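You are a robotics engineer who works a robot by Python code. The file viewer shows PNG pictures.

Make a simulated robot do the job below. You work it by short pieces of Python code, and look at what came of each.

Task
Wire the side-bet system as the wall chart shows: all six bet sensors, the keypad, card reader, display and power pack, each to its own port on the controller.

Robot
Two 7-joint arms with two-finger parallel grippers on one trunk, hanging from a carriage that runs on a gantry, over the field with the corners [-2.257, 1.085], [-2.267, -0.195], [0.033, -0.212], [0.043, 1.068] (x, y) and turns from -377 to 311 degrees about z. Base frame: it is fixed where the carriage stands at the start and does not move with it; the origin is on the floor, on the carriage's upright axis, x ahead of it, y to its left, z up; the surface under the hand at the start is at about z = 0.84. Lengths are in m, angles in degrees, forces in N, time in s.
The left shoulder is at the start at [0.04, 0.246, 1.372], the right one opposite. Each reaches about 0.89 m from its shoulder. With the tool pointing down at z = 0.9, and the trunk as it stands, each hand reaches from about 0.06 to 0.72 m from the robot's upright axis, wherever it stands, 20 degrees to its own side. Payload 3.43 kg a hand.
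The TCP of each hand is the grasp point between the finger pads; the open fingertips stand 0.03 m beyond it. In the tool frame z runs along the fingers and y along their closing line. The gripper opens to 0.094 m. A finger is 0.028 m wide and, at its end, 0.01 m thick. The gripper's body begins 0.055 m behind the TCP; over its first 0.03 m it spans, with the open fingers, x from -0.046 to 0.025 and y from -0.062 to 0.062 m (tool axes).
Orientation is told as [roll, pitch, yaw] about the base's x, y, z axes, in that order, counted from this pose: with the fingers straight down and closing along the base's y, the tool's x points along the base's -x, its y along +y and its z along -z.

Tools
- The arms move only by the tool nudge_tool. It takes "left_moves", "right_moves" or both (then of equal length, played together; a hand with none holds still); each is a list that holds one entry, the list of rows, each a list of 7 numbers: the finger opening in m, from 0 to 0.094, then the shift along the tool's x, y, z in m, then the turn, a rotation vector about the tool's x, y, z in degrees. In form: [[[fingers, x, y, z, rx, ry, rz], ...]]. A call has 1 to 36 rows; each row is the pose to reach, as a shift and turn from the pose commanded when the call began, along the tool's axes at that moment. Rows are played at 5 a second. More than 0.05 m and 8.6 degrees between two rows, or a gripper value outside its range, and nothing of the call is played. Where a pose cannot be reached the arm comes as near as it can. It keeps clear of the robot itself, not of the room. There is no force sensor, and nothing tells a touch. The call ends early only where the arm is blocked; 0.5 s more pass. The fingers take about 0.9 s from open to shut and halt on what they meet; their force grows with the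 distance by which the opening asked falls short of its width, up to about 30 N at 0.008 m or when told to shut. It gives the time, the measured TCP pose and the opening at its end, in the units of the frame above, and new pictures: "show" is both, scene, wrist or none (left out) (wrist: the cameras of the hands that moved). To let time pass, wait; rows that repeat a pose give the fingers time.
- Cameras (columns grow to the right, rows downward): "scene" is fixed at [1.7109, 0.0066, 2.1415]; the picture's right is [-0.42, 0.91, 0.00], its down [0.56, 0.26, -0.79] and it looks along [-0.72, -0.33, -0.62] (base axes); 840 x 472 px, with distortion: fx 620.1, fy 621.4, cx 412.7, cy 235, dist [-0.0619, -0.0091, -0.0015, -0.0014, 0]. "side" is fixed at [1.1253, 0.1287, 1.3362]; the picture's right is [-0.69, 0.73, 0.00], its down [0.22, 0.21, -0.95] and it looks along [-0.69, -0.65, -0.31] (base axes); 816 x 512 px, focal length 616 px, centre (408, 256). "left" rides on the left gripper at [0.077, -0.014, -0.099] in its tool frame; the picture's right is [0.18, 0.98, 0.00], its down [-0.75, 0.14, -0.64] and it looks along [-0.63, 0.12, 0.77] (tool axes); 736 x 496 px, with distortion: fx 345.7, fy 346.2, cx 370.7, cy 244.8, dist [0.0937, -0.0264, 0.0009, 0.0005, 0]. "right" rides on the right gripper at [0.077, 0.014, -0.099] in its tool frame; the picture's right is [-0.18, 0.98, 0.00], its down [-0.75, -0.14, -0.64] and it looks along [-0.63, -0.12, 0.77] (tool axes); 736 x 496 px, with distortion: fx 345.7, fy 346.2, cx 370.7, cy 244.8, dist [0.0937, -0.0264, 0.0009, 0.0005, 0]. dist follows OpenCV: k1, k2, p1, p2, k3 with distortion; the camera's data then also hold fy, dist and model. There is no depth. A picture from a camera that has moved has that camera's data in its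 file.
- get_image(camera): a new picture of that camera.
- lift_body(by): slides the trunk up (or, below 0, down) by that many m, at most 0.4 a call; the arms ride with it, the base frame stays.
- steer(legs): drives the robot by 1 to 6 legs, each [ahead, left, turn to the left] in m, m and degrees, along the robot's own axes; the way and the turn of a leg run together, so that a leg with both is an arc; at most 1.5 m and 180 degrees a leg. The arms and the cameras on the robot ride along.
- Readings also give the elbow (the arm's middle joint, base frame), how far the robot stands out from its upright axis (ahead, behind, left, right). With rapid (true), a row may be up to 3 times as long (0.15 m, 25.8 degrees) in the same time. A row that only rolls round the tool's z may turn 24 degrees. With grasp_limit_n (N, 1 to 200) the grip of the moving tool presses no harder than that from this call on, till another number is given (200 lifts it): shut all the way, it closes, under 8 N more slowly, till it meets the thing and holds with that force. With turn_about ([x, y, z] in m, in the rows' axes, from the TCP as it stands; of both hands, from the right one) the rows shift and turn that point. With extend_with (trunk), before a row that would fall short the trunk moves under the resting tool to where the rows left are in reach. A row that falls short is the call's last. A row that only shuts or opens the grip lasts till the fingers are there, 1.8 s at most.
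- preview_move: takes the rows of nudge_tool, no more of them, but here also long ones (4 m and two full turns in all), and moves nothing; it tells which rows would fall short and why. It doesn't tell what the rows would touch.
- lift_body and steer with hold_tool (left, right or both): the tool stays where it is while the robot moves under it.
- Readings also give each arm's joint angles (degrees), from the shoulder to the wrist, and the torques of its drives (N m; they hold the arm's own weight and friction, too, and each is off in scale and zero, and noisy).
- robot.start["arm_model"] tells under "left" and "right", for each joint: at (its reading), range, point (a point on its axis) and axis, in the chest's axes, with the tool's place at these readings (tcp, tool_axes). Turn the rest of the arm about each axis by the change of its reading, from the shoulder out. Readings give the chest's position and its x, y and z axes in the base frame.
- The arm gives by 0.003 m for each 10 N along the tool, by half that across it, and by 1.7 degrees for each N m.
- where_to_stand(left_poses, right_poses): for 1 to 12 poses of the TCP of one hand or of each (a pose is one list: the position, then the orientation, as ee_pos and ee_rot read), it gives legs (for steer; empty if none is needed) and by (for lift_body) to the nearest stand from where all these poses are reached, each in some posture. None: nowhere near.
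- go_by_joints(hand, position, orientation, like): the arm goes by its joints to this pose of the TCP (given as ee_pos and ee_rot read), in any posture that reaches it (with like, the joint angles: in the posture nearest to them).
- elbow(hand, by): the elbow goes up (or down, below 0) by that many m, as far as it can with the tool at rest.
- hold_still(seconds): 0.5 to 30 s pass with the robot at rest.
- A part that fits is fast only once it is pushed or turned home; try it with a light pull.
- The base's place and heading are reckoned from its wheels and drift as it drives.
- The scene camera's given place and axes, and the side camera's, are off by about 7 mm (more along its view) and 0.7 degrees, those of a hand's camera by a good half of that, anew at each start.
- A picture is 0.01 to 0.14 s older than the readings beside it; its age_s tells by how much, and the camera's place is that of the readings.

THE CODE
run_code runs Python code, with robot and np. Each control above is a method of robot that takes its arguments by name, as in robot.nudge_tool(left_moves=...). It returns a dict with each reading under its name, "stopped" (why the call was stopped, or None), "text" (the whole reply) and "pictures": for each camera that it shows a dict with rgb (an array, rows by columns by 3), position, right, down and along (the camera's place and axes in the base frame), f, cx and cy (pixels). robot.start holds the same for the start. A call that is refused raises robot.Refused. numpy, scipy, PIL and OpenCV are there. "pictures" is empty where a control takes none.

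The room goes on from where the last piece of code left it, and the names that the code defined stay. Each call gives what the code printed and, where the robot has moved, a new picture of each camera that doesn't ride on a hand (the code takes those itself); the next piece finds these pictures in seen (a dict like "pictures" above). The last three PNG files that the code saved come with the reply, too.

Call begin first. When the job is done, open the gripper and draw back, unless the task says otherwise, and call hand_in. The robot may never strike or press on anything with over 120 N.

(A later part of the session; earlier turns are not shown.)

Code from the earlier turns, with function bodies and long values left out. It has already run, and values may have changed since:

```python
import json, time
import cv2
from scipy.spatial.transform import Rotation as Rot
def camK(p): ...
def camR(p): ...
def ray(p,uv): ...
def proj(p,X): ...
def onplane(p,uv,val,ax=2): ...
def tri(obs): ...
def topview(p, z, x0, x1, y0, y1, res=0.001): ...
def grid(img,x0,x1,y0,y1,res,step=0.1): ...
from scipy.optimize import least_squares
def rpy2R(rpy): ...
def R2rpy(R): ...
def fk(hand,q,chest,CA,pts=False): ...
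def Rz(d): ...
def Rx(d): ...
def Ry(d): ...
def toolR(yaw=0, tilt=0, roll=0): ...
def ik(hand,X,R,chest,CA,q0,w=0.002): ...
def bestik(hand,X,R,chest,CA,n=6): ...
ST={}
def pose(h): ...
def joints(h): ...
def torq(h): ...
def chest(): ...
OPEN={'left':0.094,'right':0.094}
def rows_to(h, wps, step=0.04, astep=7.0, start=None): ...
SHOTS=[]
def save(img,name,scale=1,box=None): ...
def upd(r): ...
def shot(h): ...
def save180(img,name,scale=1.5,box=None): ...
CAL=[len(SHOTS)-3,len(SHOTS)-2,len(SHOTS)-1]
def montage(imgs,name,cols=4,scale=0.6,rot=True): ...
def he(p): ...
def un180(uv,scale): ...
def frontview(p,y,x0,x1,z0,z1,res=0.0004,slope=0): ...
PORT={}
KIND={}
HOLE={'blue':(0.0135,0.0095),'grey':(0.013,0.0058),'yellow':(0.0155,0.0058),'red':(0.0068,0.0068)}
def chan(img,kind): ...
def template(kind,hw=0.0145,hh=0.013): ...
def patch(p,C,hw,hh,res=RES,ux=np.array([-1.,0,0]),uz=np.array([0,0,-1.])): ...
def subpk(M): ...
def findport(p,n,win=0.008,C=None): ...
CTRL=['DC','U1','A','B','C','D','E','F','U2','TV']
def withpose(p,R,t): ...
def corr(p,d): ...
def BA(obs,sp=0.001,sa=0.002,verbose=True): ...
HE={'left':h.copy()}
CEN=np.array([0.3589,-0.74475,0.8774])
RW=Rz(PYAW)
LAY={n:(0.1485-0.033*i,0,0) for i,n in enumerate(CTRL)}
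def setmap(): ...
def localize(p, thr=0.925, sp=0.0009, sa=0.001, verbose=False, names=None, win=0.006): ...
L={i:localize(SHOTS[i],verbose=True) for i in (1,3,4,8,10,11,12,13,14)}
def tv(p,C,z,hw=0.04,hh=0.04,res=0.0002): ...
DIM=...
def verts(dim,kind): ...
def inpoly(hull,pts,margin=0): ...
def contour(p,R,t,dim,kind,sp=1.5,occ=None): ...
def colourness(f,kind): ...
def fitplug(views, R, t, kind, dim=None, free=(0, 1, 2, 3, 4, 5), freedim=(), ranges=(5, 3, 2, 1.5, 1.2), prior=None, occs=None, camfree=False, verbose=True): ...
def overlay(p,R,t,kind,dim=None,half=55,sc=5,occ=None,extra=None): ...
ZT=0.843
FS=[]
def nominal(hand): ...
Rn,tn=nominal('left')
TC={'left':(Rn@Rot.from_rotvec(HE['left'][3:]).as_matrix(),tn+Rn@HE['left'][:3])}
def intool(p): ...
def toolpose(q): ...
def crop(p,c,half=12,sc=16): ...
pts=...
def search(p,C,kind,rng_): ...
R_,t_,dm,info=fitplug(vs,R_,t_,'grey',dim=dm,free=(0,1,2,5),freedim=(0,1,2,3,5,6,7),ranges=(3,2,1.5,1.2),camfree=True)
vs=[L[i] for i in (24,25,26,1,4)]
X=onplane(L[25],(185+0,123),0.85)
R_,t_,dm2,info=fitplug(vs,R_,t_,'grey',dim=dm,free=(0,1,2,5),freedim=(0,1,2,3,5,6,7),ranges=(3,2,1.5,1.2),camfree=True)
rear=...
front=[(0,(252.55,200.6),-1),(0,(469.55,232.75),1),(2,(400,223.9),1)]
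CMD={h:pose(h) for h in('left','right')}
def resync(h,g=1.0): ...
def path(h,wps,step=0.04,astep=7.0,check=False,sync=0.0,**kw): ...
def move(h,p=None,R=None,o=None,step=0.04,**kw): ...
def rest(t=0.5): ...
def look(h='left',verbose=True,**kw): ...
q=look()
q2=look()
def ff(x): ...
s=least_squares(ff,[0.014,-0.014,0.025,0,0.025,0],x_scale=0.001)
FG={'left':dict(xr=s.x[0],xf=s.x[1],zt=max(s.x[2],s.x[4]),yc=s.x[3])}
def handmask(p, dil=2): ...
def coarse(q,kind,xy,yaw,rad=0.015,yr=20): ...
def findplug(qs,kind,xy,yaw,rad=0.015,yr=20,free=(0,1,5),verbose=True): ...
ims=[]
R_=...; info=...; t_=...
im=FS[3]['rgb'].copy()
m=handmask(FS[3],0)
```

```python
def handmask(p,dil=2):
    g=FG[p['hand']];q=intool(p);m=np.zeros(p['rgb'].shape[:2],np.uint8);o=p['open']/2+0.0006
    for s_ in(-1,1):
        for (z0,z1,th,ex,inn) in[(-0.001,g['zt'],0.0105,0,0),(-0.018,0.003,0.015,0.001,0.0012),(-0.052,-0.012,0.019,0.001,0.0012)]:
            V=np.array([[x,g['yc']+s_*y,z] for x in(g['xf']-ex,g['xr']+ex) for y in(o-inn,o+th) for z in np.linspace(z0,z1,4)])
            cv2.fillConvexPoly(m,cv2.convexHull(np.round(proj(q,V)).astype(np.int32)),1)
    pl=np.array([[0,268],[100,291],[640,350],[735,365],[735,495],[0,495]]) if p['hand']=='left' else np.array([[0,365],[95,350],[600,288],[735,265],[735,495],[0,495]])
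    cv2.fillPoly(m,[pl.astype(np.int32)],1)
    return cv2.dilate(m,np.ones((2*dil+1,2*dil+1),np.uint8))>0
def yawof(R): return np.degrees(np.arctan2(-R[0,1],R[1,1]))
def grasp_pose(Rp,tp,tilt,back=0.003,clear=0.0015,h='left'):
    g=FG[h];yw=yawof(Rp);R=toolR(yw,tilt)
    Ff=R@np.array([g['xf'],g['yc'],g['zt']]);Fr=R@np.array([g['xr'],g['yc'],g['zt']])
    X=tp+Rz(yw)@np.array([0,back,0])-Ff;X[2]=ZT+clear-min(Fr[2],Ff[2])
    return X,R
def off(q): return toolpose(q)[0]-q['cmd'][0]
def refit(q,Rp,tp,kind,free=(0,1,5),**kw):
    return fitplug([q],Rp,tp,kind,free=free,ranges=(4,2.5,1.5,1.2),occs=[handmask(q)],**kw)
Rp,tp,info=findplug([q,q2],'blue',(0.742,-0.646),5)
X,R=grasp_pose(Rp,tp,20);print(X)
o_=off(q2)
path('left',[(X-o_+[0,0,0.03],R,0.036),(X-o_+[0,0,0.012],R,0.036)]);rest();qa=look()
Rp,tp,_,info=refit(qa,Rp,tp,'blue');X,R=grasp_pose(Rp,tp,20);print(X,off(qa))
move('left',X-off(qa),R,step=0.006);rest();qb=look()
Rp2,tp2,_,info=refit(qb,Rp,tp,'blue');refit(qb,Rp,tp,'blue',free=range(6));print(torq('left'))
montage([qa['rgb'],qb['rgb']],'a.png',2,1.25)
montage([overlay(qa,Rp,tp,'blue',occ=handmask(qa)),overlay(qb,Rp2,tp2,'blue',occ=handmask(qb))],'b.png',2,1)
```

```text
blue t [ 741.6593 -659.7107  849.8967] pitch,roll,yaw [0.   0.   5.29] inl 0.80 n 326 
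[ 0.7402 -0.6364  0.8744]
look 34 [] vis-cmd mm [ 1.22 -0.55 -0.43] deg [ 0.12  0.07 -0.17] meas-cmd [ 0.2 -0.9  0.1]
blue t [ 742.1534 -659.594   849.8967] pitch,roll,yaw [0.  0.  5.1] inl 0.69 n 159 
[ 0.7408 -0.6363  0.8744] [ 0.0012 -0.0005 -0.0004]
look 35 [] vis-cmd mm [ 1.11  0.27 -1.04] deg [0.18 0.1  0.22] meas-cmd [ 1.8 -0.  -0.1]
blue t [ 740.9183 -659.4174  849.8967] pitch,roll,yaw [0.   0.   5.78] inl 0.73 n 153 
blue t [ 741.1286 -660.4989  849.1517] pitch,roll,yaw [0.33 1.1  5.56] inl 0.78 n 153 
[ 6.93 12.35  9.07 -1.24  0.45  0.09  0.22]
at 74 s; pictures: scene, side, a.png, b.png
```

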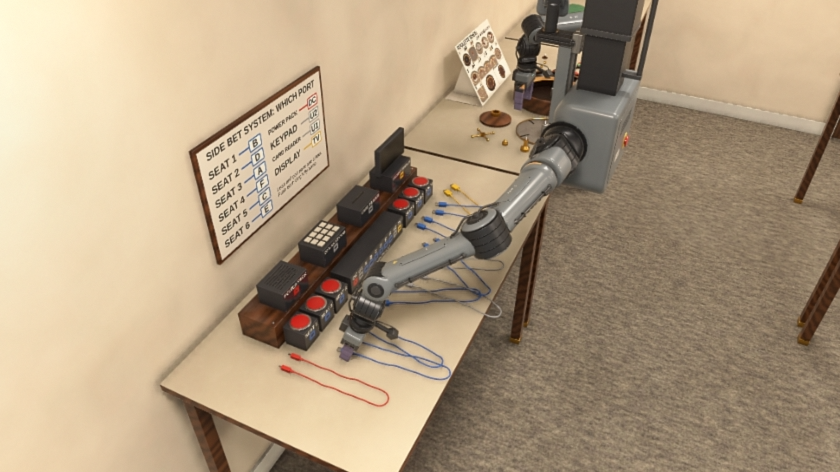

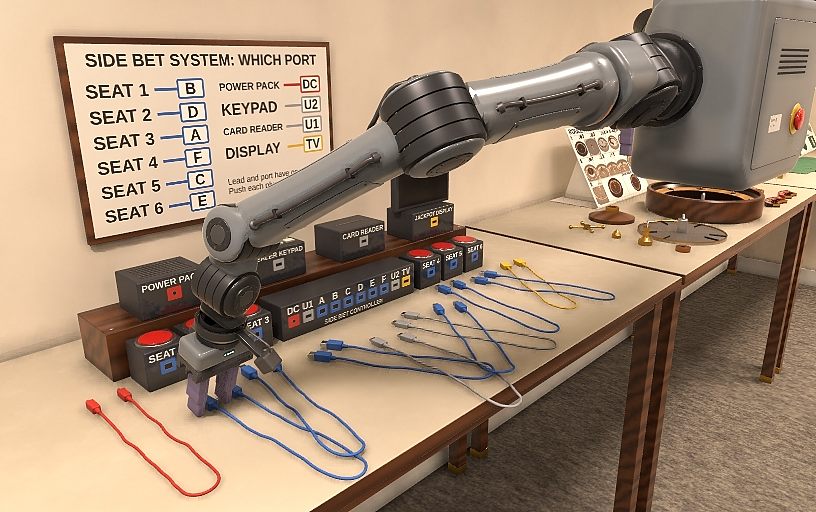

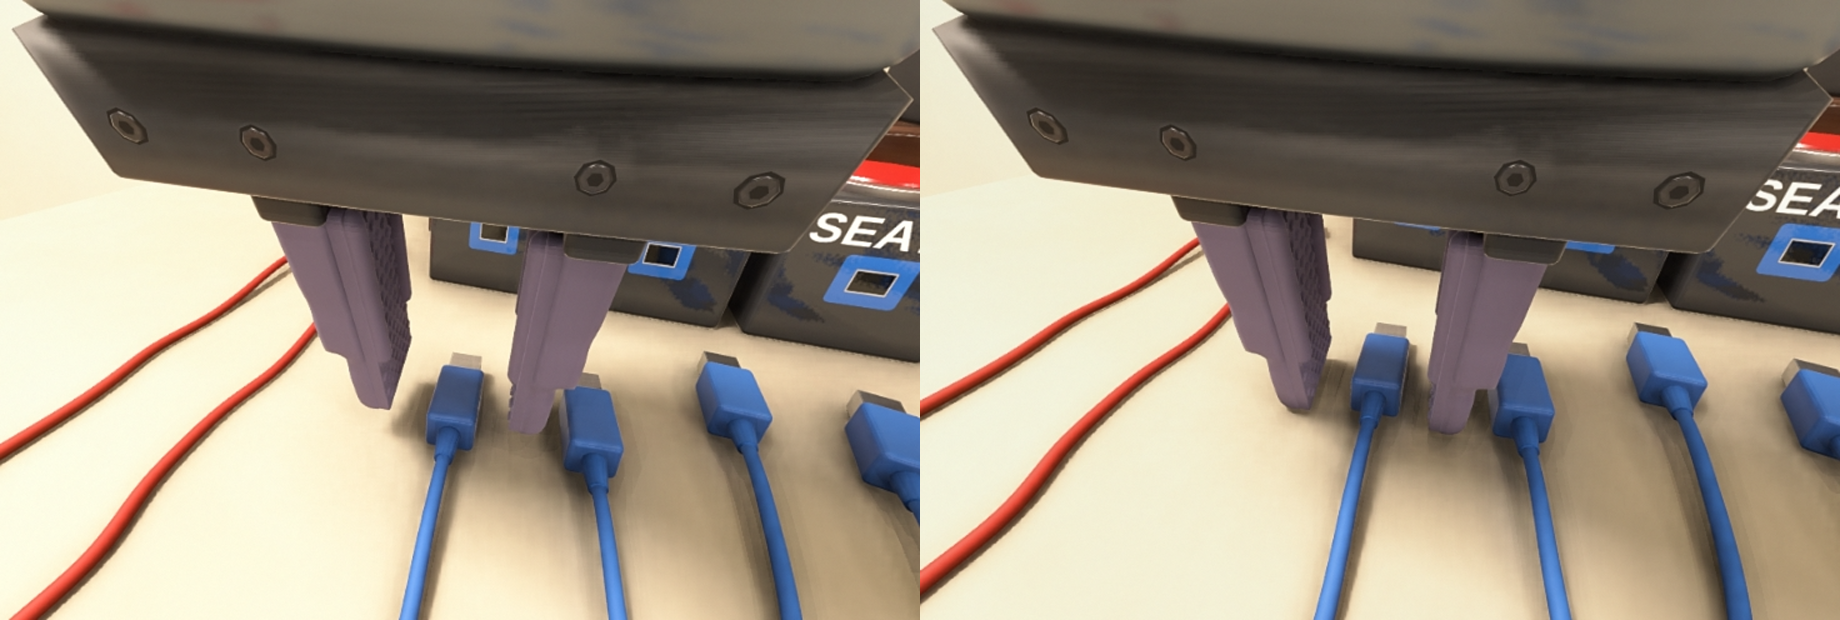

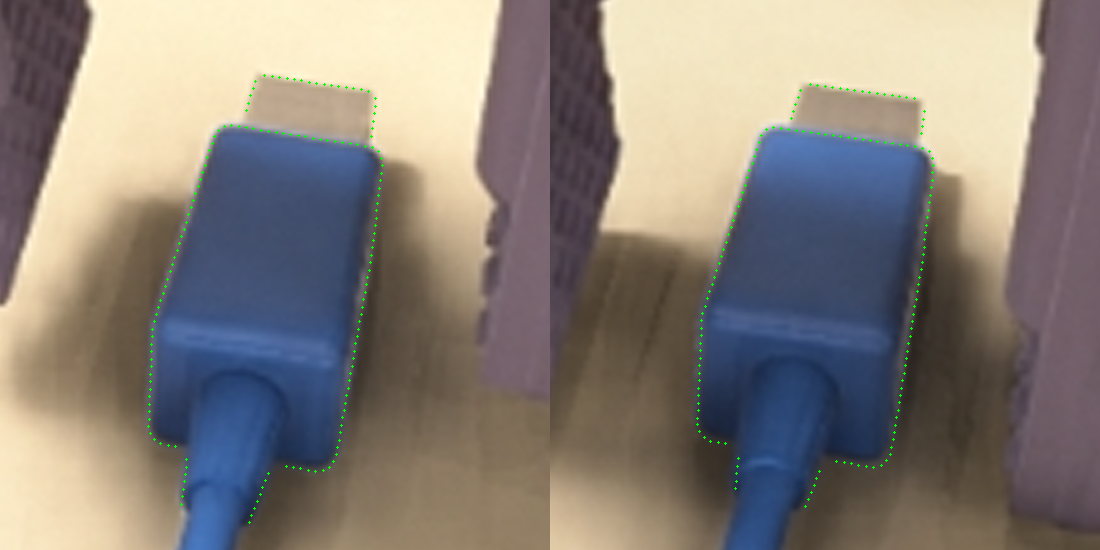

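```python
TR=0.0002;THW,THH=0.44,0.040
def planeC(k): return CEN+RW@np.array([0,-0.08,0.085])*k
def UX(): return RW@np.array([-1.,0,0])
UZ=np.array([0,0,-1.])
def build_tex(views):
    T=[]
    a=np.arange(-round(THW/TR),round(THW/TR)+1)*TR;b=np.arange(-round(THH/TR),round(THH/TR)+1)*TR
    for k in(0,1):
        acc=np.zeros((len(b),len(a),3),np.float32);ws=np.zeros((len(b),len(a)),np.float32)
        for q in views:
            ns=[n for n in q['ports'] if (LAY[n][2]>0)==bool(k) and n in LAY]
            if not ns: continue
            c=np.array([-LAY[n][0] for n in ns]);rad=0.062 if k else 0.04
            dist=np.abs(a[:,None]-c[None]).min(1);cols=np.where(dist<rad)[0];c0,c1=cols.min(),cols.max()+1
            A,B=np.meshgrid(a[c0:c1],b);X=planeC(k)+A.reshape(-1,1)*UX()+B.reshape(-1,1)*UZ
            uv=proj(q,X).astype(np.float32);u,v=uv[:,0].reshape(A.shape),uv[:,1].reshape(A.shape)
            im=cv2.remap(q['rgb'],u,v,cv2.INTER_CUBIC).astype(np.float32)
            ok=(~handmask(q,5)).astype(np.float32);ok[:3]=0;ok[:,:3]=0;ok[:,-3:]=0
            w=cv2.remap(cv2.GaussianBlur(cv2.erode(ok,np.ones((7,7))),(0,0),1.5),u,v,cv2.INTER_LINEAR)
            J=np.abs(np.gradient(u,axis=1)*np.gradient(v,axis=0)-np.gradient(u,axis=0)*np.gradient(v,axis=1))
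            w=w*np.clip(J,0,0.5)**2*np.clip((rad-dist[c0:c1])/0.008,0,1)[None]*min(len(q['ports']),4)
            acc[:,c0:c1]+=im*w[...,None];ws[:,c0:c1]+=w
        T.append((acc/np.maximum(ws,1e-9)[...,None],ws>1e-4))
    return T
t=time.time()
for i in CAL+[0]:
    L[i]=localize(SHOTS[i])
TEXV=[L[i] for i in CAL+[23,24,25,26,32,33]]
TEX=build_tex(TEXV);print(time.time()-t)
def show_tex(F=None):
    ims=[]
    for k in(0,1):
        im=np.clip(TEX[k][0],0,255).astype(np.uint8).copy()
        for f in (F or []):
            if f['k']==k: cv2.rectangle(im,(f['c'][0]-f['hw'],f['c'][1]-f['hh']),(f['c'][0]+f['hw'],f['c'][1]+f['hh']),(0,255,0),1)
        ims+=[im[:,:2200],im[:,2200:4400]]
    save(np.vstack(ims),'a.png',0.8)
show_tex()
```

```text
16.26157259941101
at 74 s; pictures: a.png
```

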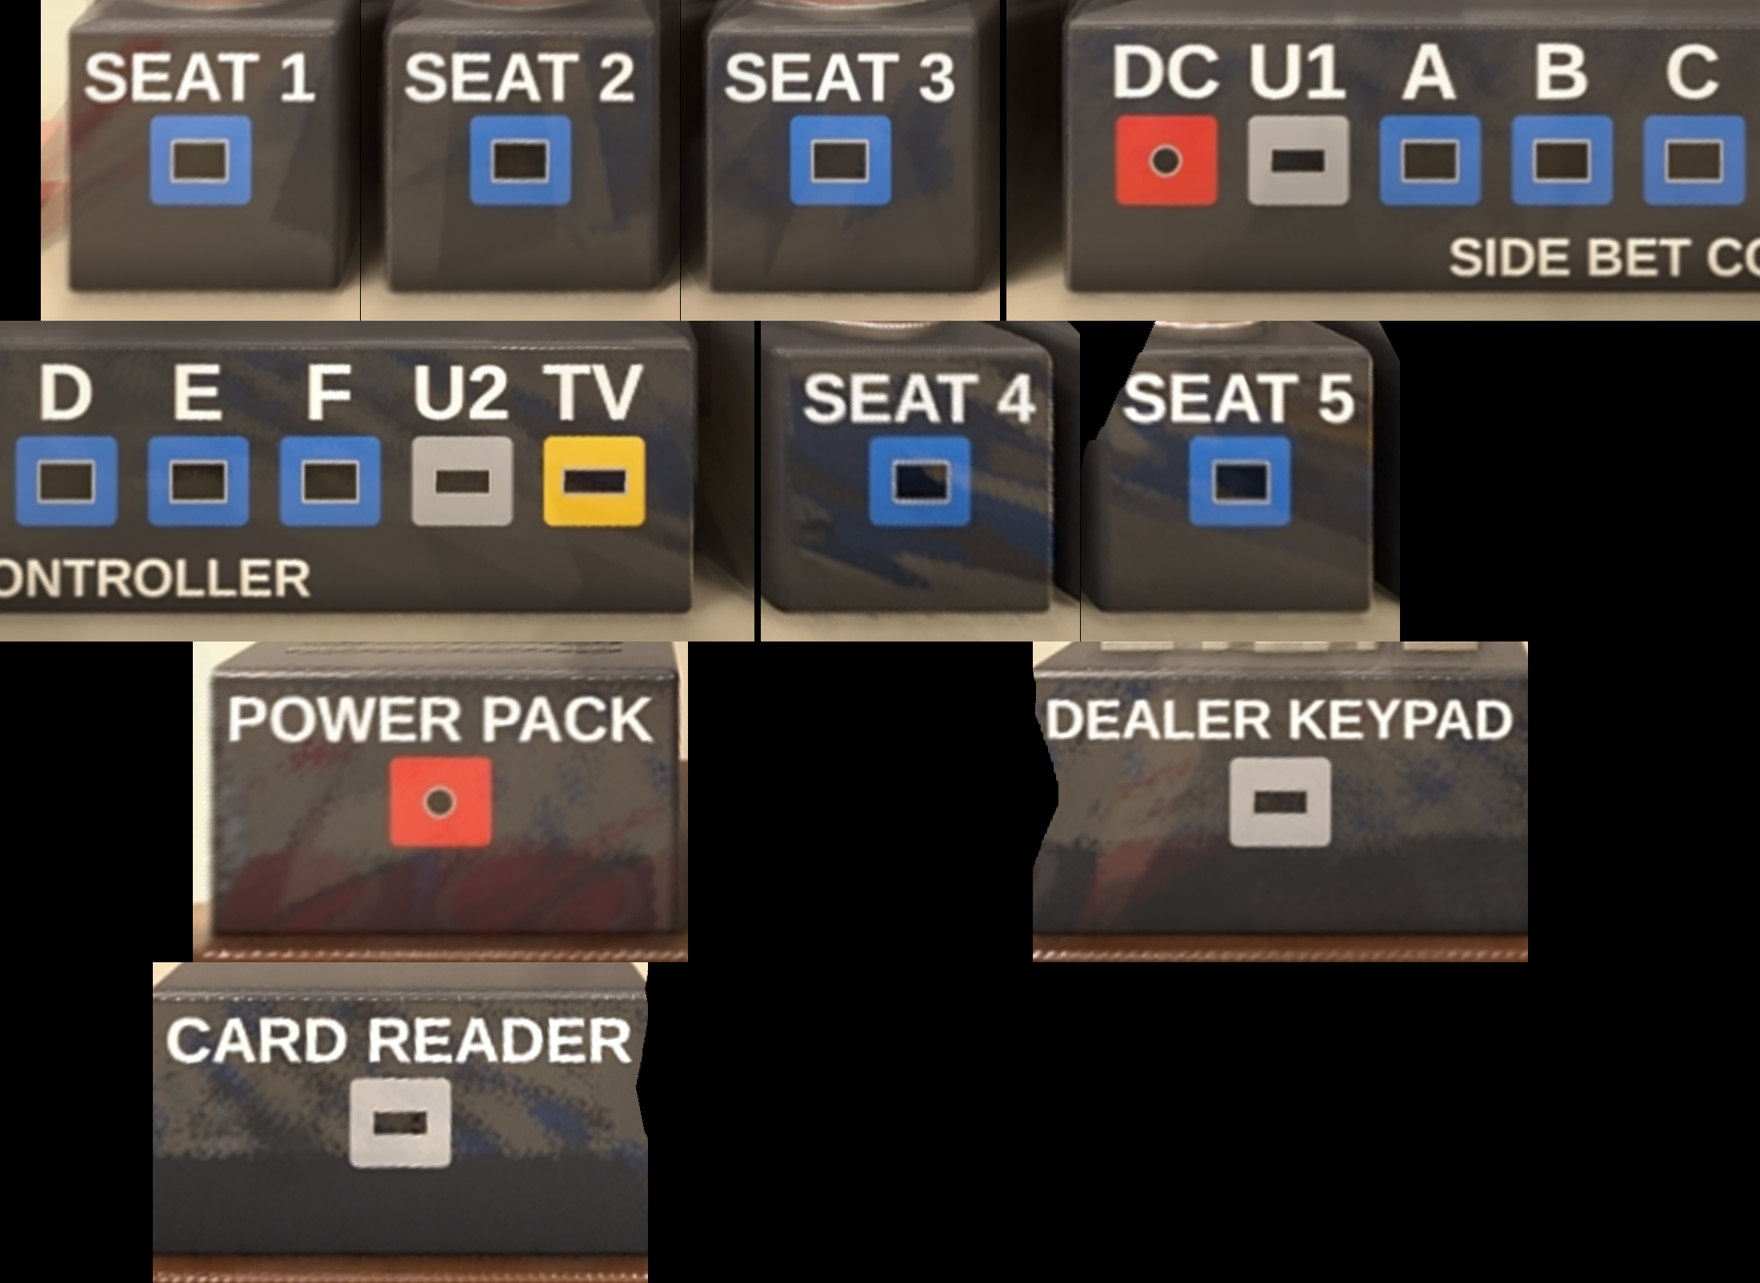

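```python
def make_feats():
    F=[]
    def add(k,s,z,hw,hh,name):
        c=(int(round((THW-s)/TR)),int(round((THH-z)/TR)));hw=int(round(hw/TR));hh=int(round(hh/TR))
        sl=(slice(c[1]-hh,c[1]+hh+1),slice(c[0]-hw,c[0]+hw+1))
        if not TEX[k][1][sl].all(): return
        T=TEX[k][0][sl].astype(np.float32);g=T.mean(-1);gy,gx=np.gradient(g)
        ev=np.linalg.eigvalsh([[np.mean(gx*gx),np.mean(gx*gy)],[np.mean(gx*gy),np.mean(gy*gy)]])
        if ev[0]<4: return
        F.append(dict(k=k,c=c,hw=hw,hh=hh,T=np.ascontiguousarray(T),a=c[0]*TR-THW,b=c[1]*TR-THH,name=name))
    for n,(s,d,z) in LAY.items():
        k=int(z>0)
        for sx in(-1,1):
            for sz in(-1,1):
                add(k,s+sx*0.008,sz*0.007,0.0068,0.0064,n)
        if n in CTRL: offs=[-0.006,0.006] if len(n)==2 else [0]
        elif k==0: offs=[-0.024,-0.013,-0.002,0.009,0.023]
        else: offs=np.arange(-0.05,0.051,0.0125)
        for o in offs: add(k,s-o,0.0212,0.0085 if (n in CTRL and len(n)==1) else 0.0068,0.0082,n+'t')
    for s in np.arange(-0.072,0.073,0.012): add(0,s,-0.0242,0.0066,0.0062,'txt')
    return F
FEAT=make_feats();print(len(FEAT))
def featX(f): return planeC(f['k'])+f['a']*UX()+f['b']*UZ
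def localize(p,thr=0.9,sp=0.0009,sa=0.001,verbose=False,win=0.005,init=None):
    q0=corr(p,HE[p['hand']]) if init is None else init
    q=q0;occ=handmask(p,1) if p['hand'] in FG else np.zeros(p['rgb'].shape[:2],bool);H,W=occ.shape;ob=[];inl=[]
    X0=np.array([featX(f) for f in FEAT]);hw=np.array([f['hw'] for f in FEAT])*TR;hh=np.array([f['hh'] for f in FEAT])*TR
    for it in range(2):
        ok=np.ones(len(FEAT),bool)
        for sx in(-1,0,1):
            for sz in(-1,1):
                U=proj(q,X0+sx*hw[:,None]*UX()+sz*hh[:,None]*UZ);ins=(U[:,0]>1)&(U[:,1]>1)&(U[:,0]<W-2)&(U[:,1]<H-2)
                Ui=np.clip(np.round(U).astype(int),0,[W-1,H-1]);ok&=ins&~occ[Ui[:,1],Ui[:,0]]
        ok&=np.linalg.norm(X0-q['position'],axis=1)<0.42
        w=win if it==0 else 0.0016;ob=[]
        for i in np.where(ok)[0]:
            f=FEAT[i];im=patch(q,X0[i],hw[i]+w,hh[i]+w,TR,UX(),UZ).astype(np.float32)
            r=subpk(cv2.matchTemplate(im,f['T'],cv2.TM_CCOEFF_NORMED))
            if r and r[2]>thr: ob.append((i,proj(q,X0[i]+r[0]*TR*UX()+r[1]*TR*UZ)))
        if len(ob)<2: ob=[];break
        X=X0[[i for i,_ in ob]];U=np.array([u for _,u in ob]);x=np.zeros(6)
        for fs in(8,1.5):
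            s=least_squares(lambda d:np.r_[((proj(corr(q0,d),X)-U)/0.2).ravel(),d[:3]/sp,d[3:]/sa],x,x_scale=0.001,loss='soft_l1' if fs>2 else 'cauchy',f_scale=fs,max_nfev=15);x=s.x
        q=corr(q0,x);inl=np.linalg.norm(proj(q,X)-U,axis=1)<0.6
    q=dict(q);q['nf']=int(np.sum(inl)) if ob else 0
    q['ports']=sorted(set(FEAT[i]['name'] for (i,_),k in zip(ob,inl) if k))
    if ob:
        cov=np.linalg.pinv(s.jac.T@s.jac);q['sd']=np.sqrt(np.diag(cov))[:3]
    if verbose: print('loc',p['id'],q['ports'],q['nf'],len(ob),'shift',(q['position']-q0['position'])*1000,'sd',q.get('sd',np.zeros(3))*1000)
    return q
def look(h='left',verbose=True,**kw):
    p=shot(h);p['cmd']=CMD[h];q=localize(p,**kw);L[p['id']]=q
    X,R=toolpose(q)
    if verbose: print('look',p['id'],'nf',q['nf'],'vis-cmd',((X-CMD[h][0])*1000).round(2),'deg',np.degrees(Rot.from_matrix(R@CMD[h][1].T).as_rotvec()).round(2),'meas-cmd',((pose(h)[0]-CMD[h][0])*1000).round(1))
    return q
t=time.time()
for i in (32,33,34,35,22,25):
    c=L[i].get('cmd');q_=localize(SHOTS[i],verbose=True)
    if c: q_['cmd']=c;print('   vis-cmd',off(q_)*1000)
    L[i]=q_
print(time.time()-t)
qb=L[35];Rp2,tp2,_,info=refit(qb,Rp,tp,'blue');refit(qb,Rp,tp,'blue',free=range(6))
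move('left',o=0.0);rest();qc=look();print(ST['left_opening'],torq('left'))
Rp3,tp3,_,info=refit(qc,Rp2,tp2,'blue');refit(qc,Rp2,tp2,'blue',free=range(6))
montage([overlay(qb,Rp2,tp2,'blue',occ=handmask(qb)),overlay(qc,Rp3,tp3,'blue',occ=handmask(qc))],'b.png',2,1)
```

```text
144
loc 32 ['DC', 'S1', 'S1t', 'S2', 'S2t'] 19 19 shift [-0.8964  1.0319  0.3178] sd [0.2278 0.251  0.1479]
   vis-cmd [-0.3104  1.1291 -0.2596]
loc 33 ['S1', 'S2'] 8 8 shift [ 0.4454  1.0902 -0.1525] sd [0.2384 0.229  0.2481]
   vis-cmd [-0.1201  0.7963 -0.5547]
loc 34 ['S1', 'S3'] 4 4 shift [-0.4726  0.7159  0.4204] sd [0.2415 0.2462 0.2083]
   vis-cmd [ 0.7092  0.1707 -0.021 ]
loc 35 [] 0 0 shift [0. 0. 0.] sd [0. 0. 0.]
   vis-cmd [ 1.1111  0.2746 -1.0427]
loc 22 ['A', 'S3', 'U1', 'txt'] 5 5 shift [ 0.1859  1.3301 -1.0832] sd [0.3005 0.2479 0.2192]
loc 25 ['A', 'B', 'C', 'D', 'E', 'S3', 'txt'] 23 23 shift [ 0.5311  0.9473 -0.5327] sd [0.1688 0.2286 0.1308]
1.7834384441375732
blue t [ 740.9183 -659.4174  849.8967] pitch,roll,yaw [0.   0.   5.78] inl 0.73 n 153 
blue t [ 741.1286 -660.4989  849.1517] pitch,roll,yaw [0.33 1.1  5.56] inl 0.78 n 153 
look 36 nf 0 vis-cmd [ 1.11  0.39 -1.16] deg [0.19 0.1  0.22] meas-cmd [ 1.8 -0.  -0.2]
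0.0151 [ 6.69 12.38  9.14 -1.1   0.46  0.1   0.12]
blue t [ 741.8324 -659.2274  849.8967] pitch,roll,yaw [0.   0.   5.18] inl 0.74 n 50 
blue t [ 742.2036 -660.7954  848.8158] pitch,roll,yaw [-0.13  0.16  5.37] inl 0.92 n 51
at 76 s; pictures: scene, side, b.png
```

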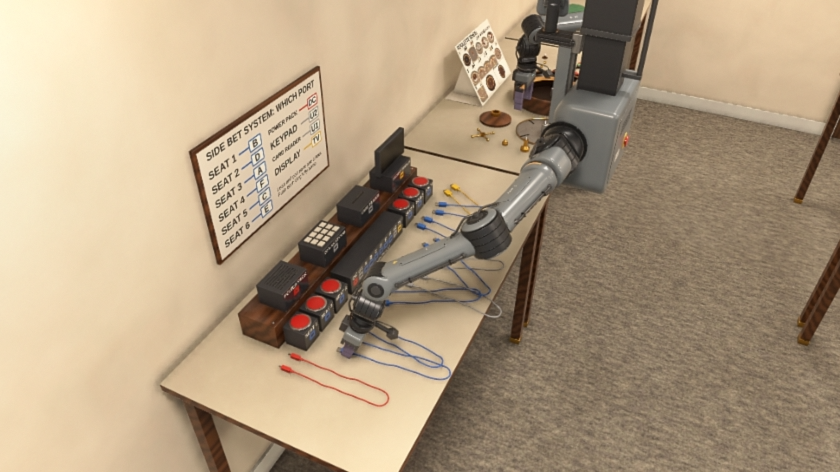

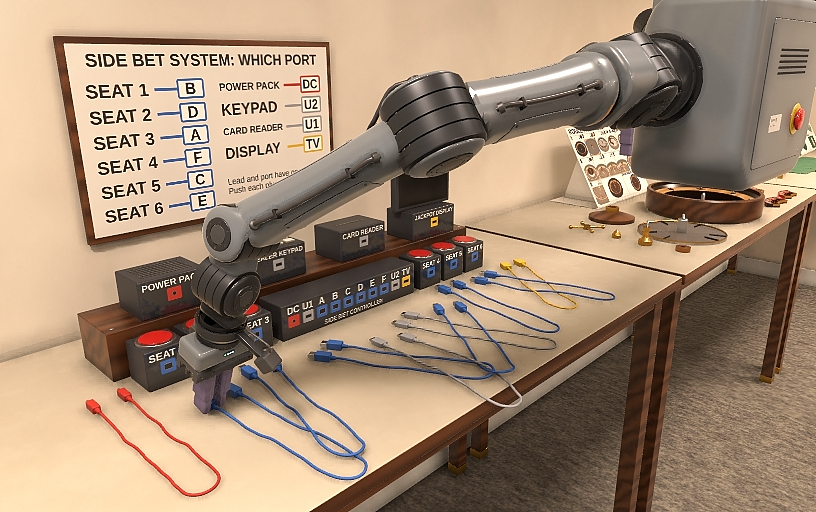

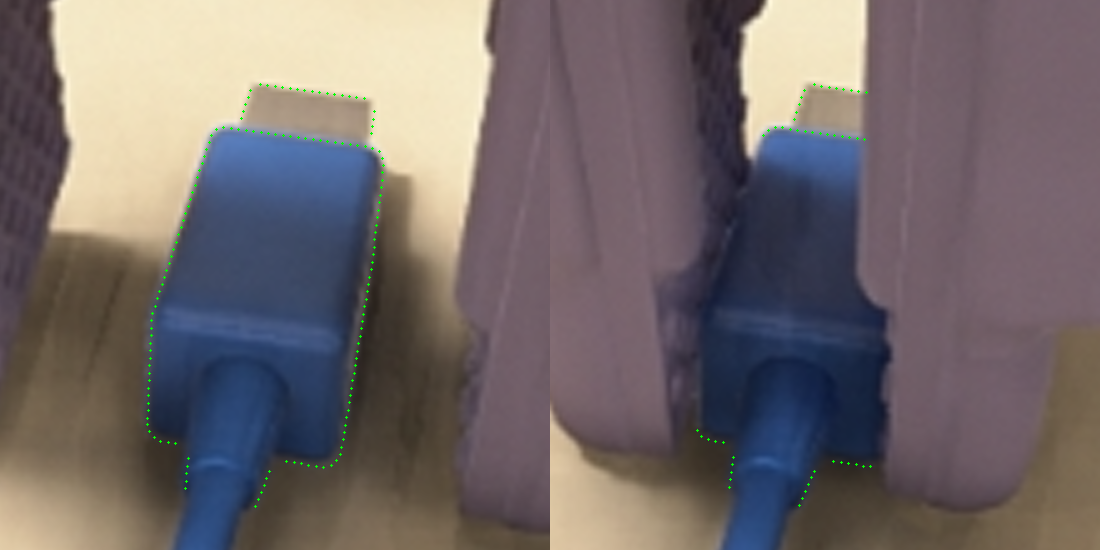

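```python
def handmask(p,dil=2):
    g=FG[p['hand']];q=intool(p);m=np.zeros(p['rgb'].shape[:2],np.uint8);o=p['open']/2+0.0006
    for s_ in(-1,1):
        for (z0,z1,th,ex,inn) in[(-0.001,g['zt'],0.0105,0,0),(-0.018,0.003,0.015,0.001,0.0012),(-0.052,-0.012,0.019,0.001,0.0012),(-0.06,-0.045,0.022,0.003,-0.002)]:
            V=np.array([[x,g['yc']+s_*y,z] for x in(g['xf']-ex,g['xr']+ex) for y in(o-inn,o+th) for z in np.linspace(z0,z1,4)])
            cv2.fillConvexPoly(m,cv2.convexHull(np.round(proj(q,V)).astype(np.int32)),1)
    pl=np.array([[0,405],[97,291],[646,350],[735,470],[735,495],[0,495]]) if p['hand']=='left' else np.array([[0,470],[92,350],[600,287],[735,420],[735,495],[0,495]])
    cv2.fillPoly(m,[pl.astype(np.int32)],1)
    return cv2.dilate(m,np.ones((2*dil+1,2*dil+1),np.uint8))>0
OFF={'left':np.array([0.0005,0.0004,-0.0002])}
def look(h='left',verbose=True,trust=0.0006,**kw):
    p=shot(h);p['cmd']=CMD[h];q0=corr(p,HE[h]);Xr,Rr=toolpose(q0)
    Xc=CMD[h][0]+OFF[h];w=trust**-2/(trust**-2+0.0009**-2)
    if np.linalg.norm(Xc-Xr)>0.004: w=0
    q0=withpose(q0,camR(q0),q0['position']+w*(Xc-Xr))
    q=localize(p,init=q0,sp=0.0007 if w else 0.001,**kw);L[p['id']]=q
    X,R=toolpose(q)
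    if verbose: print('look',p['id'],'nf',q['nf'],'vis-cmd',((X-CMD[h][0])*1000).round(2),'deg',np.degrees(Rot.from_matrix(R@CMD[h][1].T).as_rotvec()).round(2),'meas-cmd',((pose(h)[0]-CMD[h][0])*1000).round(1))
    return q
def learn(q):
    if q['nf']>=3: OFF[q['hand']]=off(q)
qc=look()
Rp3,tp3,_,info=refit(qc,Rp2,np.r_[tp2[:2],0.8497],'blue');refit(qc,Rp3,tp3,'blue',free=range(6))
Xt,Rt=toolpose(qc);HELD=dict(kind='blue',R=Rt.T@Rp3,t=Rt.T@(tp3-Xt),img=qc);print(HELD['t']*1000)
def aim(port,gap,d=(0,0,0)):
    # tool pose that puts the held plug's tip gap before the port's face
    Rp=RW;tp=PORT[port]+RW@(np.array([0,DIM[HELD['kind']][5]+gap,0])+d)
    R=Rp@HELD['R'].T;return tp-R@HELD['t'],R
def plugworld(q):
    X,R=toolpose(q);return R@HELD['R'],X+R@HELD['t']
def err(q,port,verbose=True):
    R,t=plugworld(q);tip=t+R@np.array([0,-DIM[HELD['kind']][5],0]);e=RW.T@(tip-PORT[port]);a=np.degrees(Rot.from_matrix(RW.T@R).as_rotvec())
    if verbose: print('  tip-port mm (side,out,up)',(e*1000).round(2),'deg',a.round(2))
    return e,a
def portpts(n):
    w,h_=HOLE[KIND[n]];w-=0.0005;h_-=0.0005
    return PORT[n]+np.array([[a*w/2,0,b*h_/2] for a in(-1,1) for b in(-1,1)])@RW.T
def ov(q,port=None,half=55,sc=5):
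    R,t=plugworld(q);return overlay(q,R,t,HELD['kind'],occ=handmask(q),extra=None if port is None else portpts(port),half=half,sc=sc)
X,R=aim('S1',0.006)
path('left',[(CMD['left'][0]+[0,0,0.028],None,None,0.015),(X-OFF['left'],R,None,0.02)]);rest();qd=look();learn(qd);err(qd,'S1')
R_,t_=plugworld(qd);print(t_*1000);refit(qd,R_,t_,'blue',free=range(6),prior=[0.001]*3+[0.03]*3)
montage([ov(qc),ov(qd,'S1')],'b.png',2,1);save180(qd,'a.png')
```

```text
look 37 nf 2 vis-cmd [ 0.69  0.5  -0.65] deg [0.19 0.1  0.22] meas-cmd [ 1.8 -0.  -0.2]
blue t [ 741.6592 -660.1635  849.7   ] pitch,roll,yaw [0.  0.  5.3] inl 0.81 n 52 
blue t [ 741.7848 -660.7611  849.2789] pitch,roll,yaw [-0.14  0.41  5.29] inl 0.92 n 51 
[-15.1592  -0.8835  31.4316]
look 38 nf 8 vis-cmd [0.17 2.23 0.37] deg [ 0.11 -0.23  0.17] meas-cmd [0.3 0.7 0.6]
  tip-port mm (side,out,up) [-0.14  7.88  0.49] deg [ 0.11 -0.23  0.17]
[ 748.8299 -727.6472  877.9126]
blue t [ 749.332  -730.5932  875.9637] pitch,roll,yaw [-2.05  0.69 -0.14] inl 0.75 n 53
at 78 s; pictures: scene, side, b.png, a.png
```

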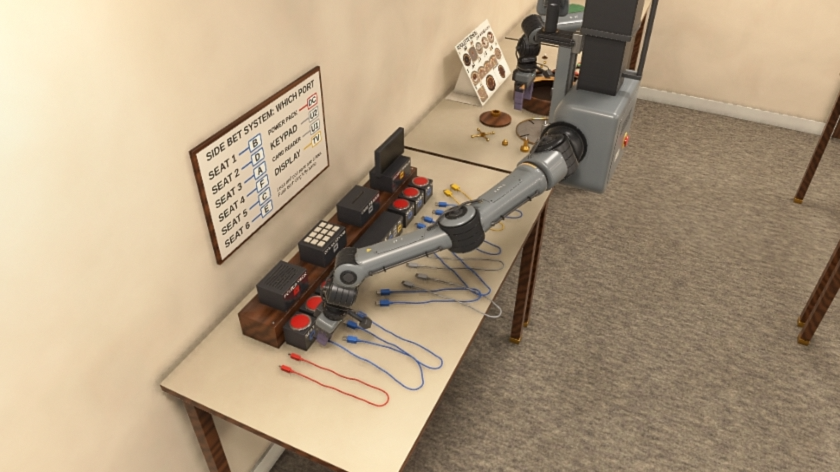

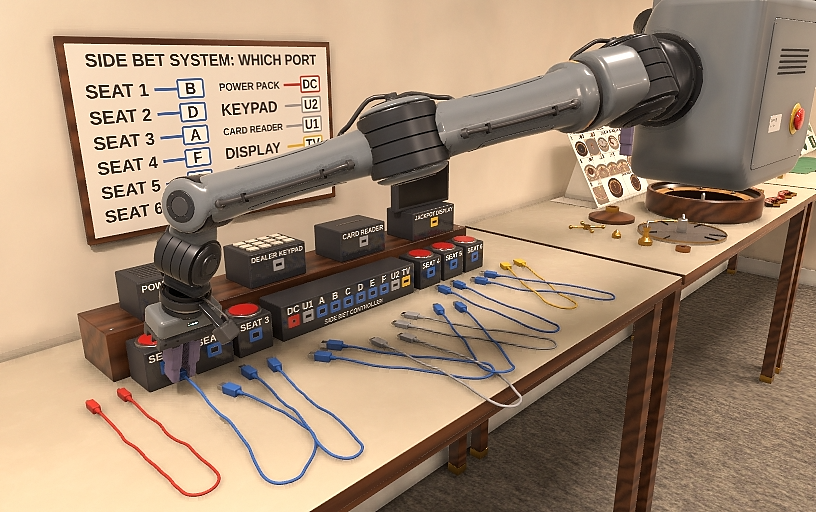

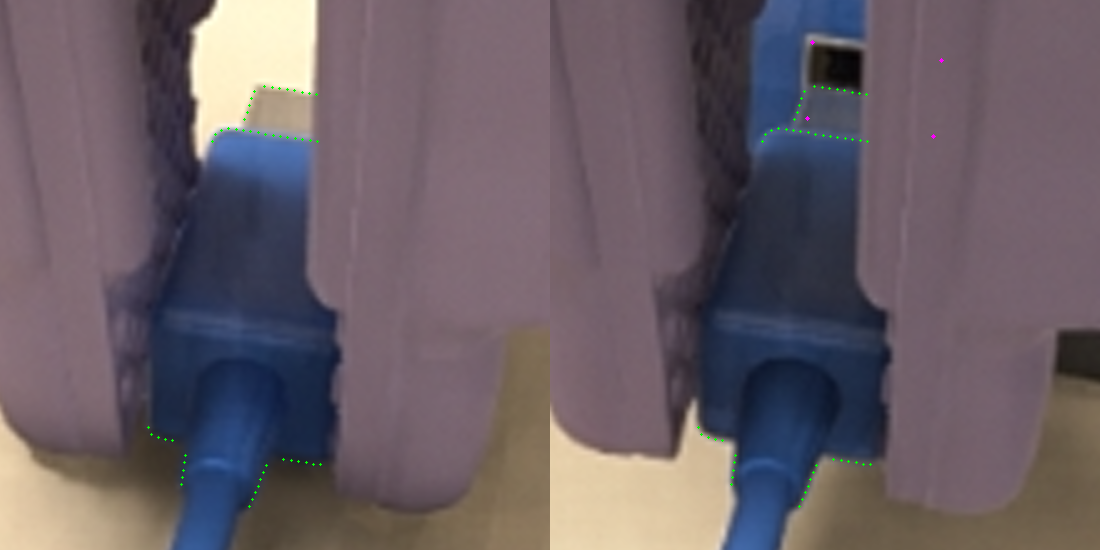

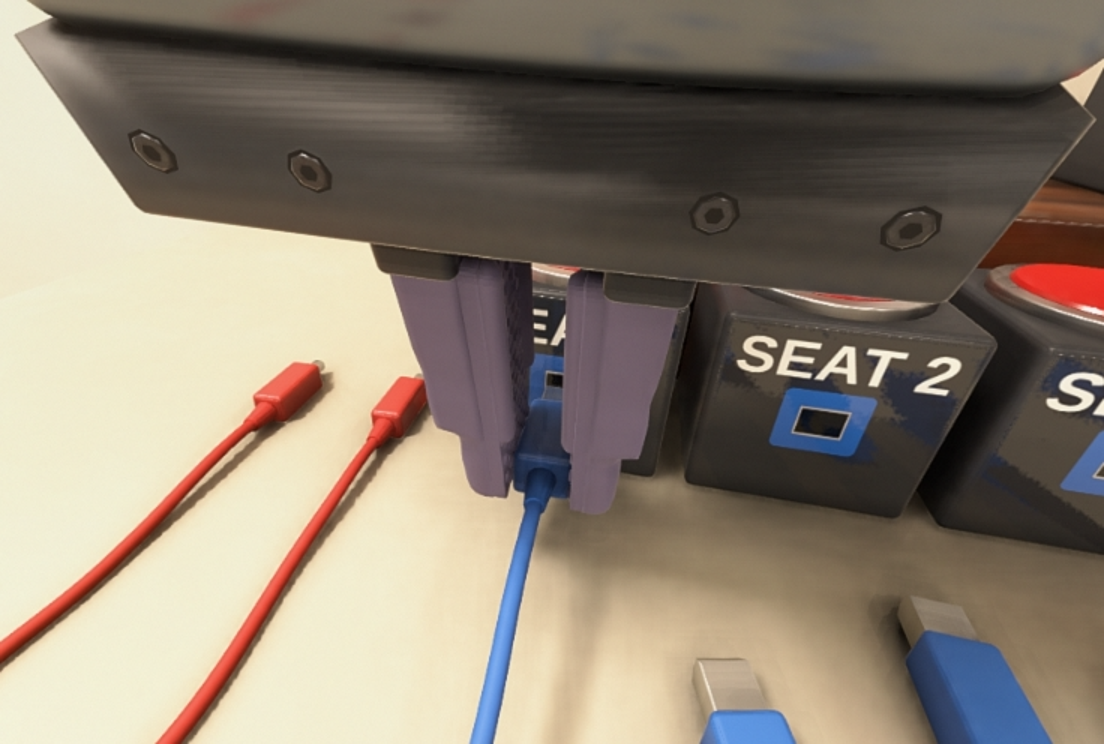

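```python
def jac(h,X):
    q=joints(h);c,CA=chest();x0,R0_=fk(h,q,c,CA);loc=R0_.T@(X-pose(h)[0]);J=[]
    for i in range(7):
        d=np.zeros(7);d[i]=0.1;x,R=fk(h,q+d,c,CA);J.append((x+R@loc-x0-R0_@loc)/np.radians(0.1))
    return np.array(J)
def tq(h='left',n=2):
    T=[torq(h)]
    for i in range(n): rest();T.append(torq(h))
    return np.mean(T,0)
def force(h,T,T0):
    # force that the hand puts on the room, device axes
    w=1/np.array([0.5,0.5,0.4,0.2,0.08,0.08,0.06]);X=CMD[h][0]+CMD[h][1]@HELD['t']
    return RW.T@np.linalg.lstsq(jac(h,X)*w[:,None],(T-T0)*w,rcond=None)[0]
def shift(d,a=None,h='left',step=0.01,o=None):
    # shift in device axes (side,out,up); a: turn in device axes about the plug tip
    p,R=CMD[h]
    if a is not None:
        dR=Rot.from_rotvec(RW@np.radians(a)).as_matrix();c=p+R@(HELD['t']+HELD['R']@np.array([0,-DIM[HELD['kind']][5],0]))
        p=c+dR@(p-c);R=dR@R
    return move(h,p+RW@np.array(d,float),R,o,step=step)
e,a=err(qd,'S1');shift([-e[0],0.0025-e[1],-e[2]]);T0=tq();q=look();e,a=err(q,'S1');ims=[ov(q,'S1',sc=4)]
shift([-e[0],-0.001,-e[2]]);T0=tq();q=look();e,a=err(q,'S1');ims.append(ov(q,'S1',sc=4))
for k in range(2):
    shift([0,-0.002,0]);T=tq();q=look();e,a=err(q,'S1');print('   F',force('left',T,T0).round(1));ims.append(ov(q,'S1',sc=4))
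montage(ims,'b.png',4,1)
```

```text
tip-port mm (side,out,up) [-0.14  7.88  0.49] deg [ 0.11 -0.23  0.17]
look 39 nf 9 vis-cmd [-0.19  1.27  0.15] deg [ 0.14 -0.2   0.12] meas-cmd [-0.5  0.5 -0.1]
  tip-port mm (side,out,up) [-0.4   1.55 -0.23] deg [ 0.14 -0.2   0.12]
look 40 nf 9 vis-cmd [-0.58  2.19 -0.09] deg [ 0.15 -0.2   0.11] meas-cmd [-0.8  1.6 -0.3]
  tip-port mm (side,out,up) [-0.4   1.46 -0.25] deg [ 0.15 -0.2   0.11]
look 41 nf 9 vis-cmd [-0.13  1.96  0.41] deg [ 0.24 -0.13  0.12] meas-cmd [-0.5  1.2  0.6]
  tip-port mm (side,out,up) [ 0.03 -0.72  0.2 ] deg [ 0.24 -0.13  0.12]
   F [ 0.6 -2.  -1.5]
look 42 nf 9 vis-cmd [0.02 2.74 0.52] deg [ 0.18 -0.16  0.1 ] meas-cmd [0.3 1.5 1.6]
  tip-port mm (side,out,up) [ 0.18 -1.97  0.34] deg [ 0.18 -0.16  0.1 ]
   F [ 2.3 -3.7 -3.8]
at 84 s; pictures: scene, side, b.png
```

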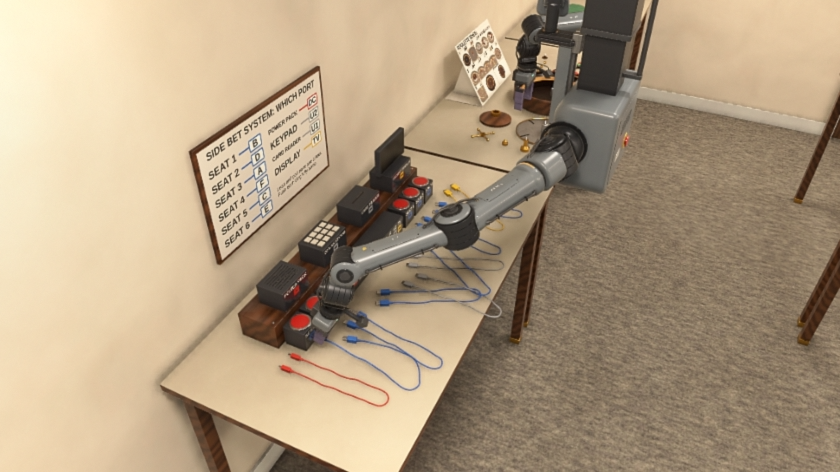

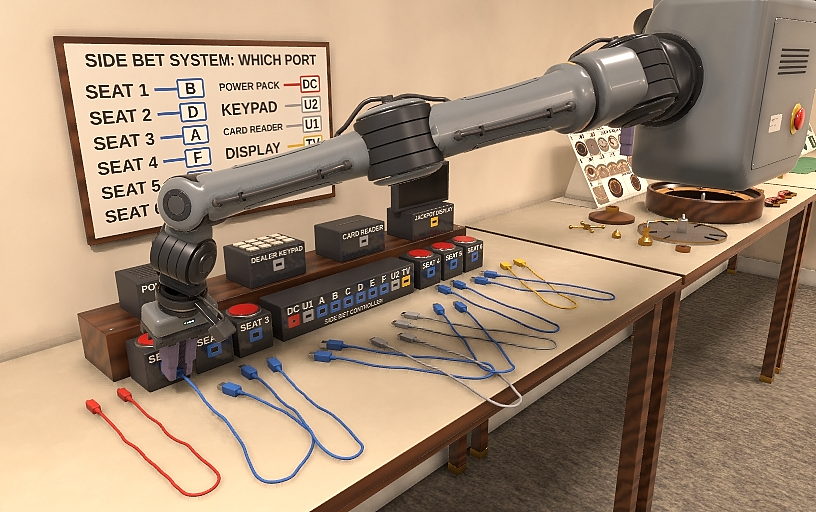

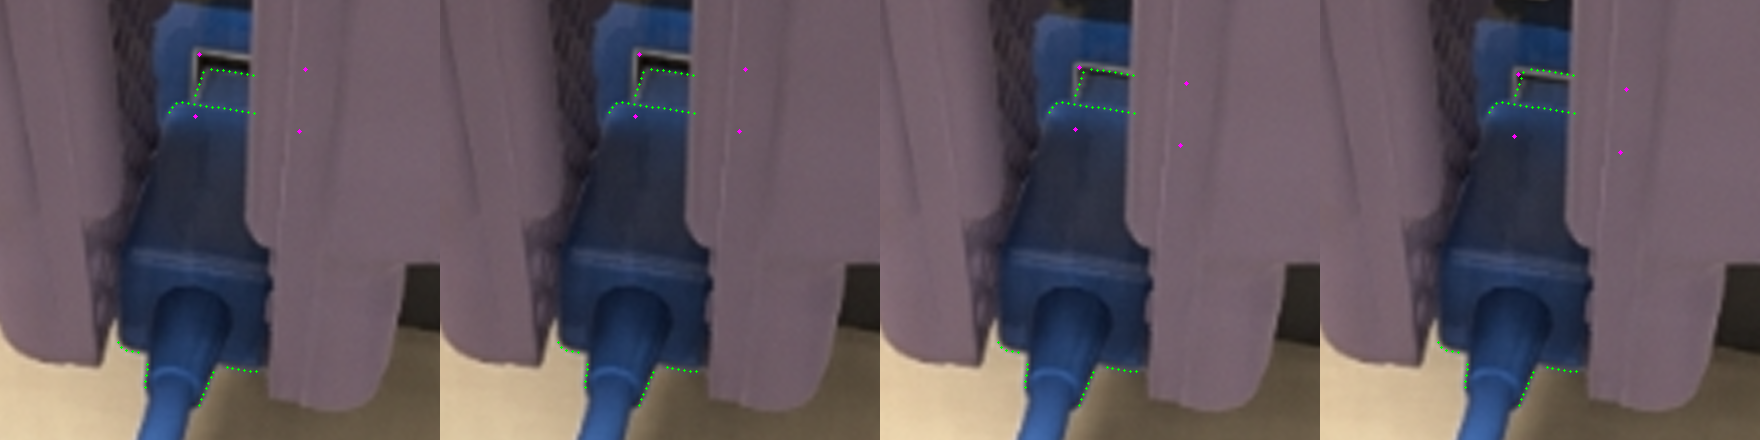

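```python
ims=[]
for k in range(4):
    shift([0,-0.003,0]);T=tq();q=look();e,a=err(q,'S1');F=force('left',T,T0);print('   F',F.round(1));ims.append(ov(q,'S1',sc=4))
    if np.linalg.norm(F)>22: break
montage(ims,'b.png',4,1)
```

```text
look 43 nf 9 vis-cmd [-0.01  3.3   0.53] deg [ 0.17 -0.14  0.14] meas-cmd [-0.4  2.6  1.2]
  tip-port mm (side,out,up) [ 0.15 -4.41  0.36] deg [ 0.17 -0.14  0.14]
   F [ 1.5 -3.9 -3.9]
look 44 nf 9 vis-cmd [-0.07  5.16  0.83] deg [ 0.6  -0.18  0.24] meas-cmd [0.  3.5 0.8]
  tip-port mm (side,out,up) [ 0.16 -5.37  0.4 ] deg [ 0.6  -0.17  0.24]
   F [ 1.3 -5.6 -1.5]
look 45 nf 9 vis-cmd [0.12 7.03 0.64] deg [0.53 0.01 0.09] meas-cmd [0.4 5.4 1.6]
  tip-port mm (side,out,up) [ 0.16 -6.53  0.25] deg [0.53 0.02 0.09]
   F [ 2.5 -8.1 -4.9]
look 46 nf 9 vis-cmd [-0.14  5.89  0.77] deg [ 0.63 -0.19  0.23] meas-cmd [-0.4  5.1  0.9]
  tip-port mm (side,out,up) [  0.09 -10.63   0.31] deg [ 0.63 -0.19  0.23]
   F [ 0.5 -6.5 -1.7]
at 89 s; pictures: scene, side, b.png
```

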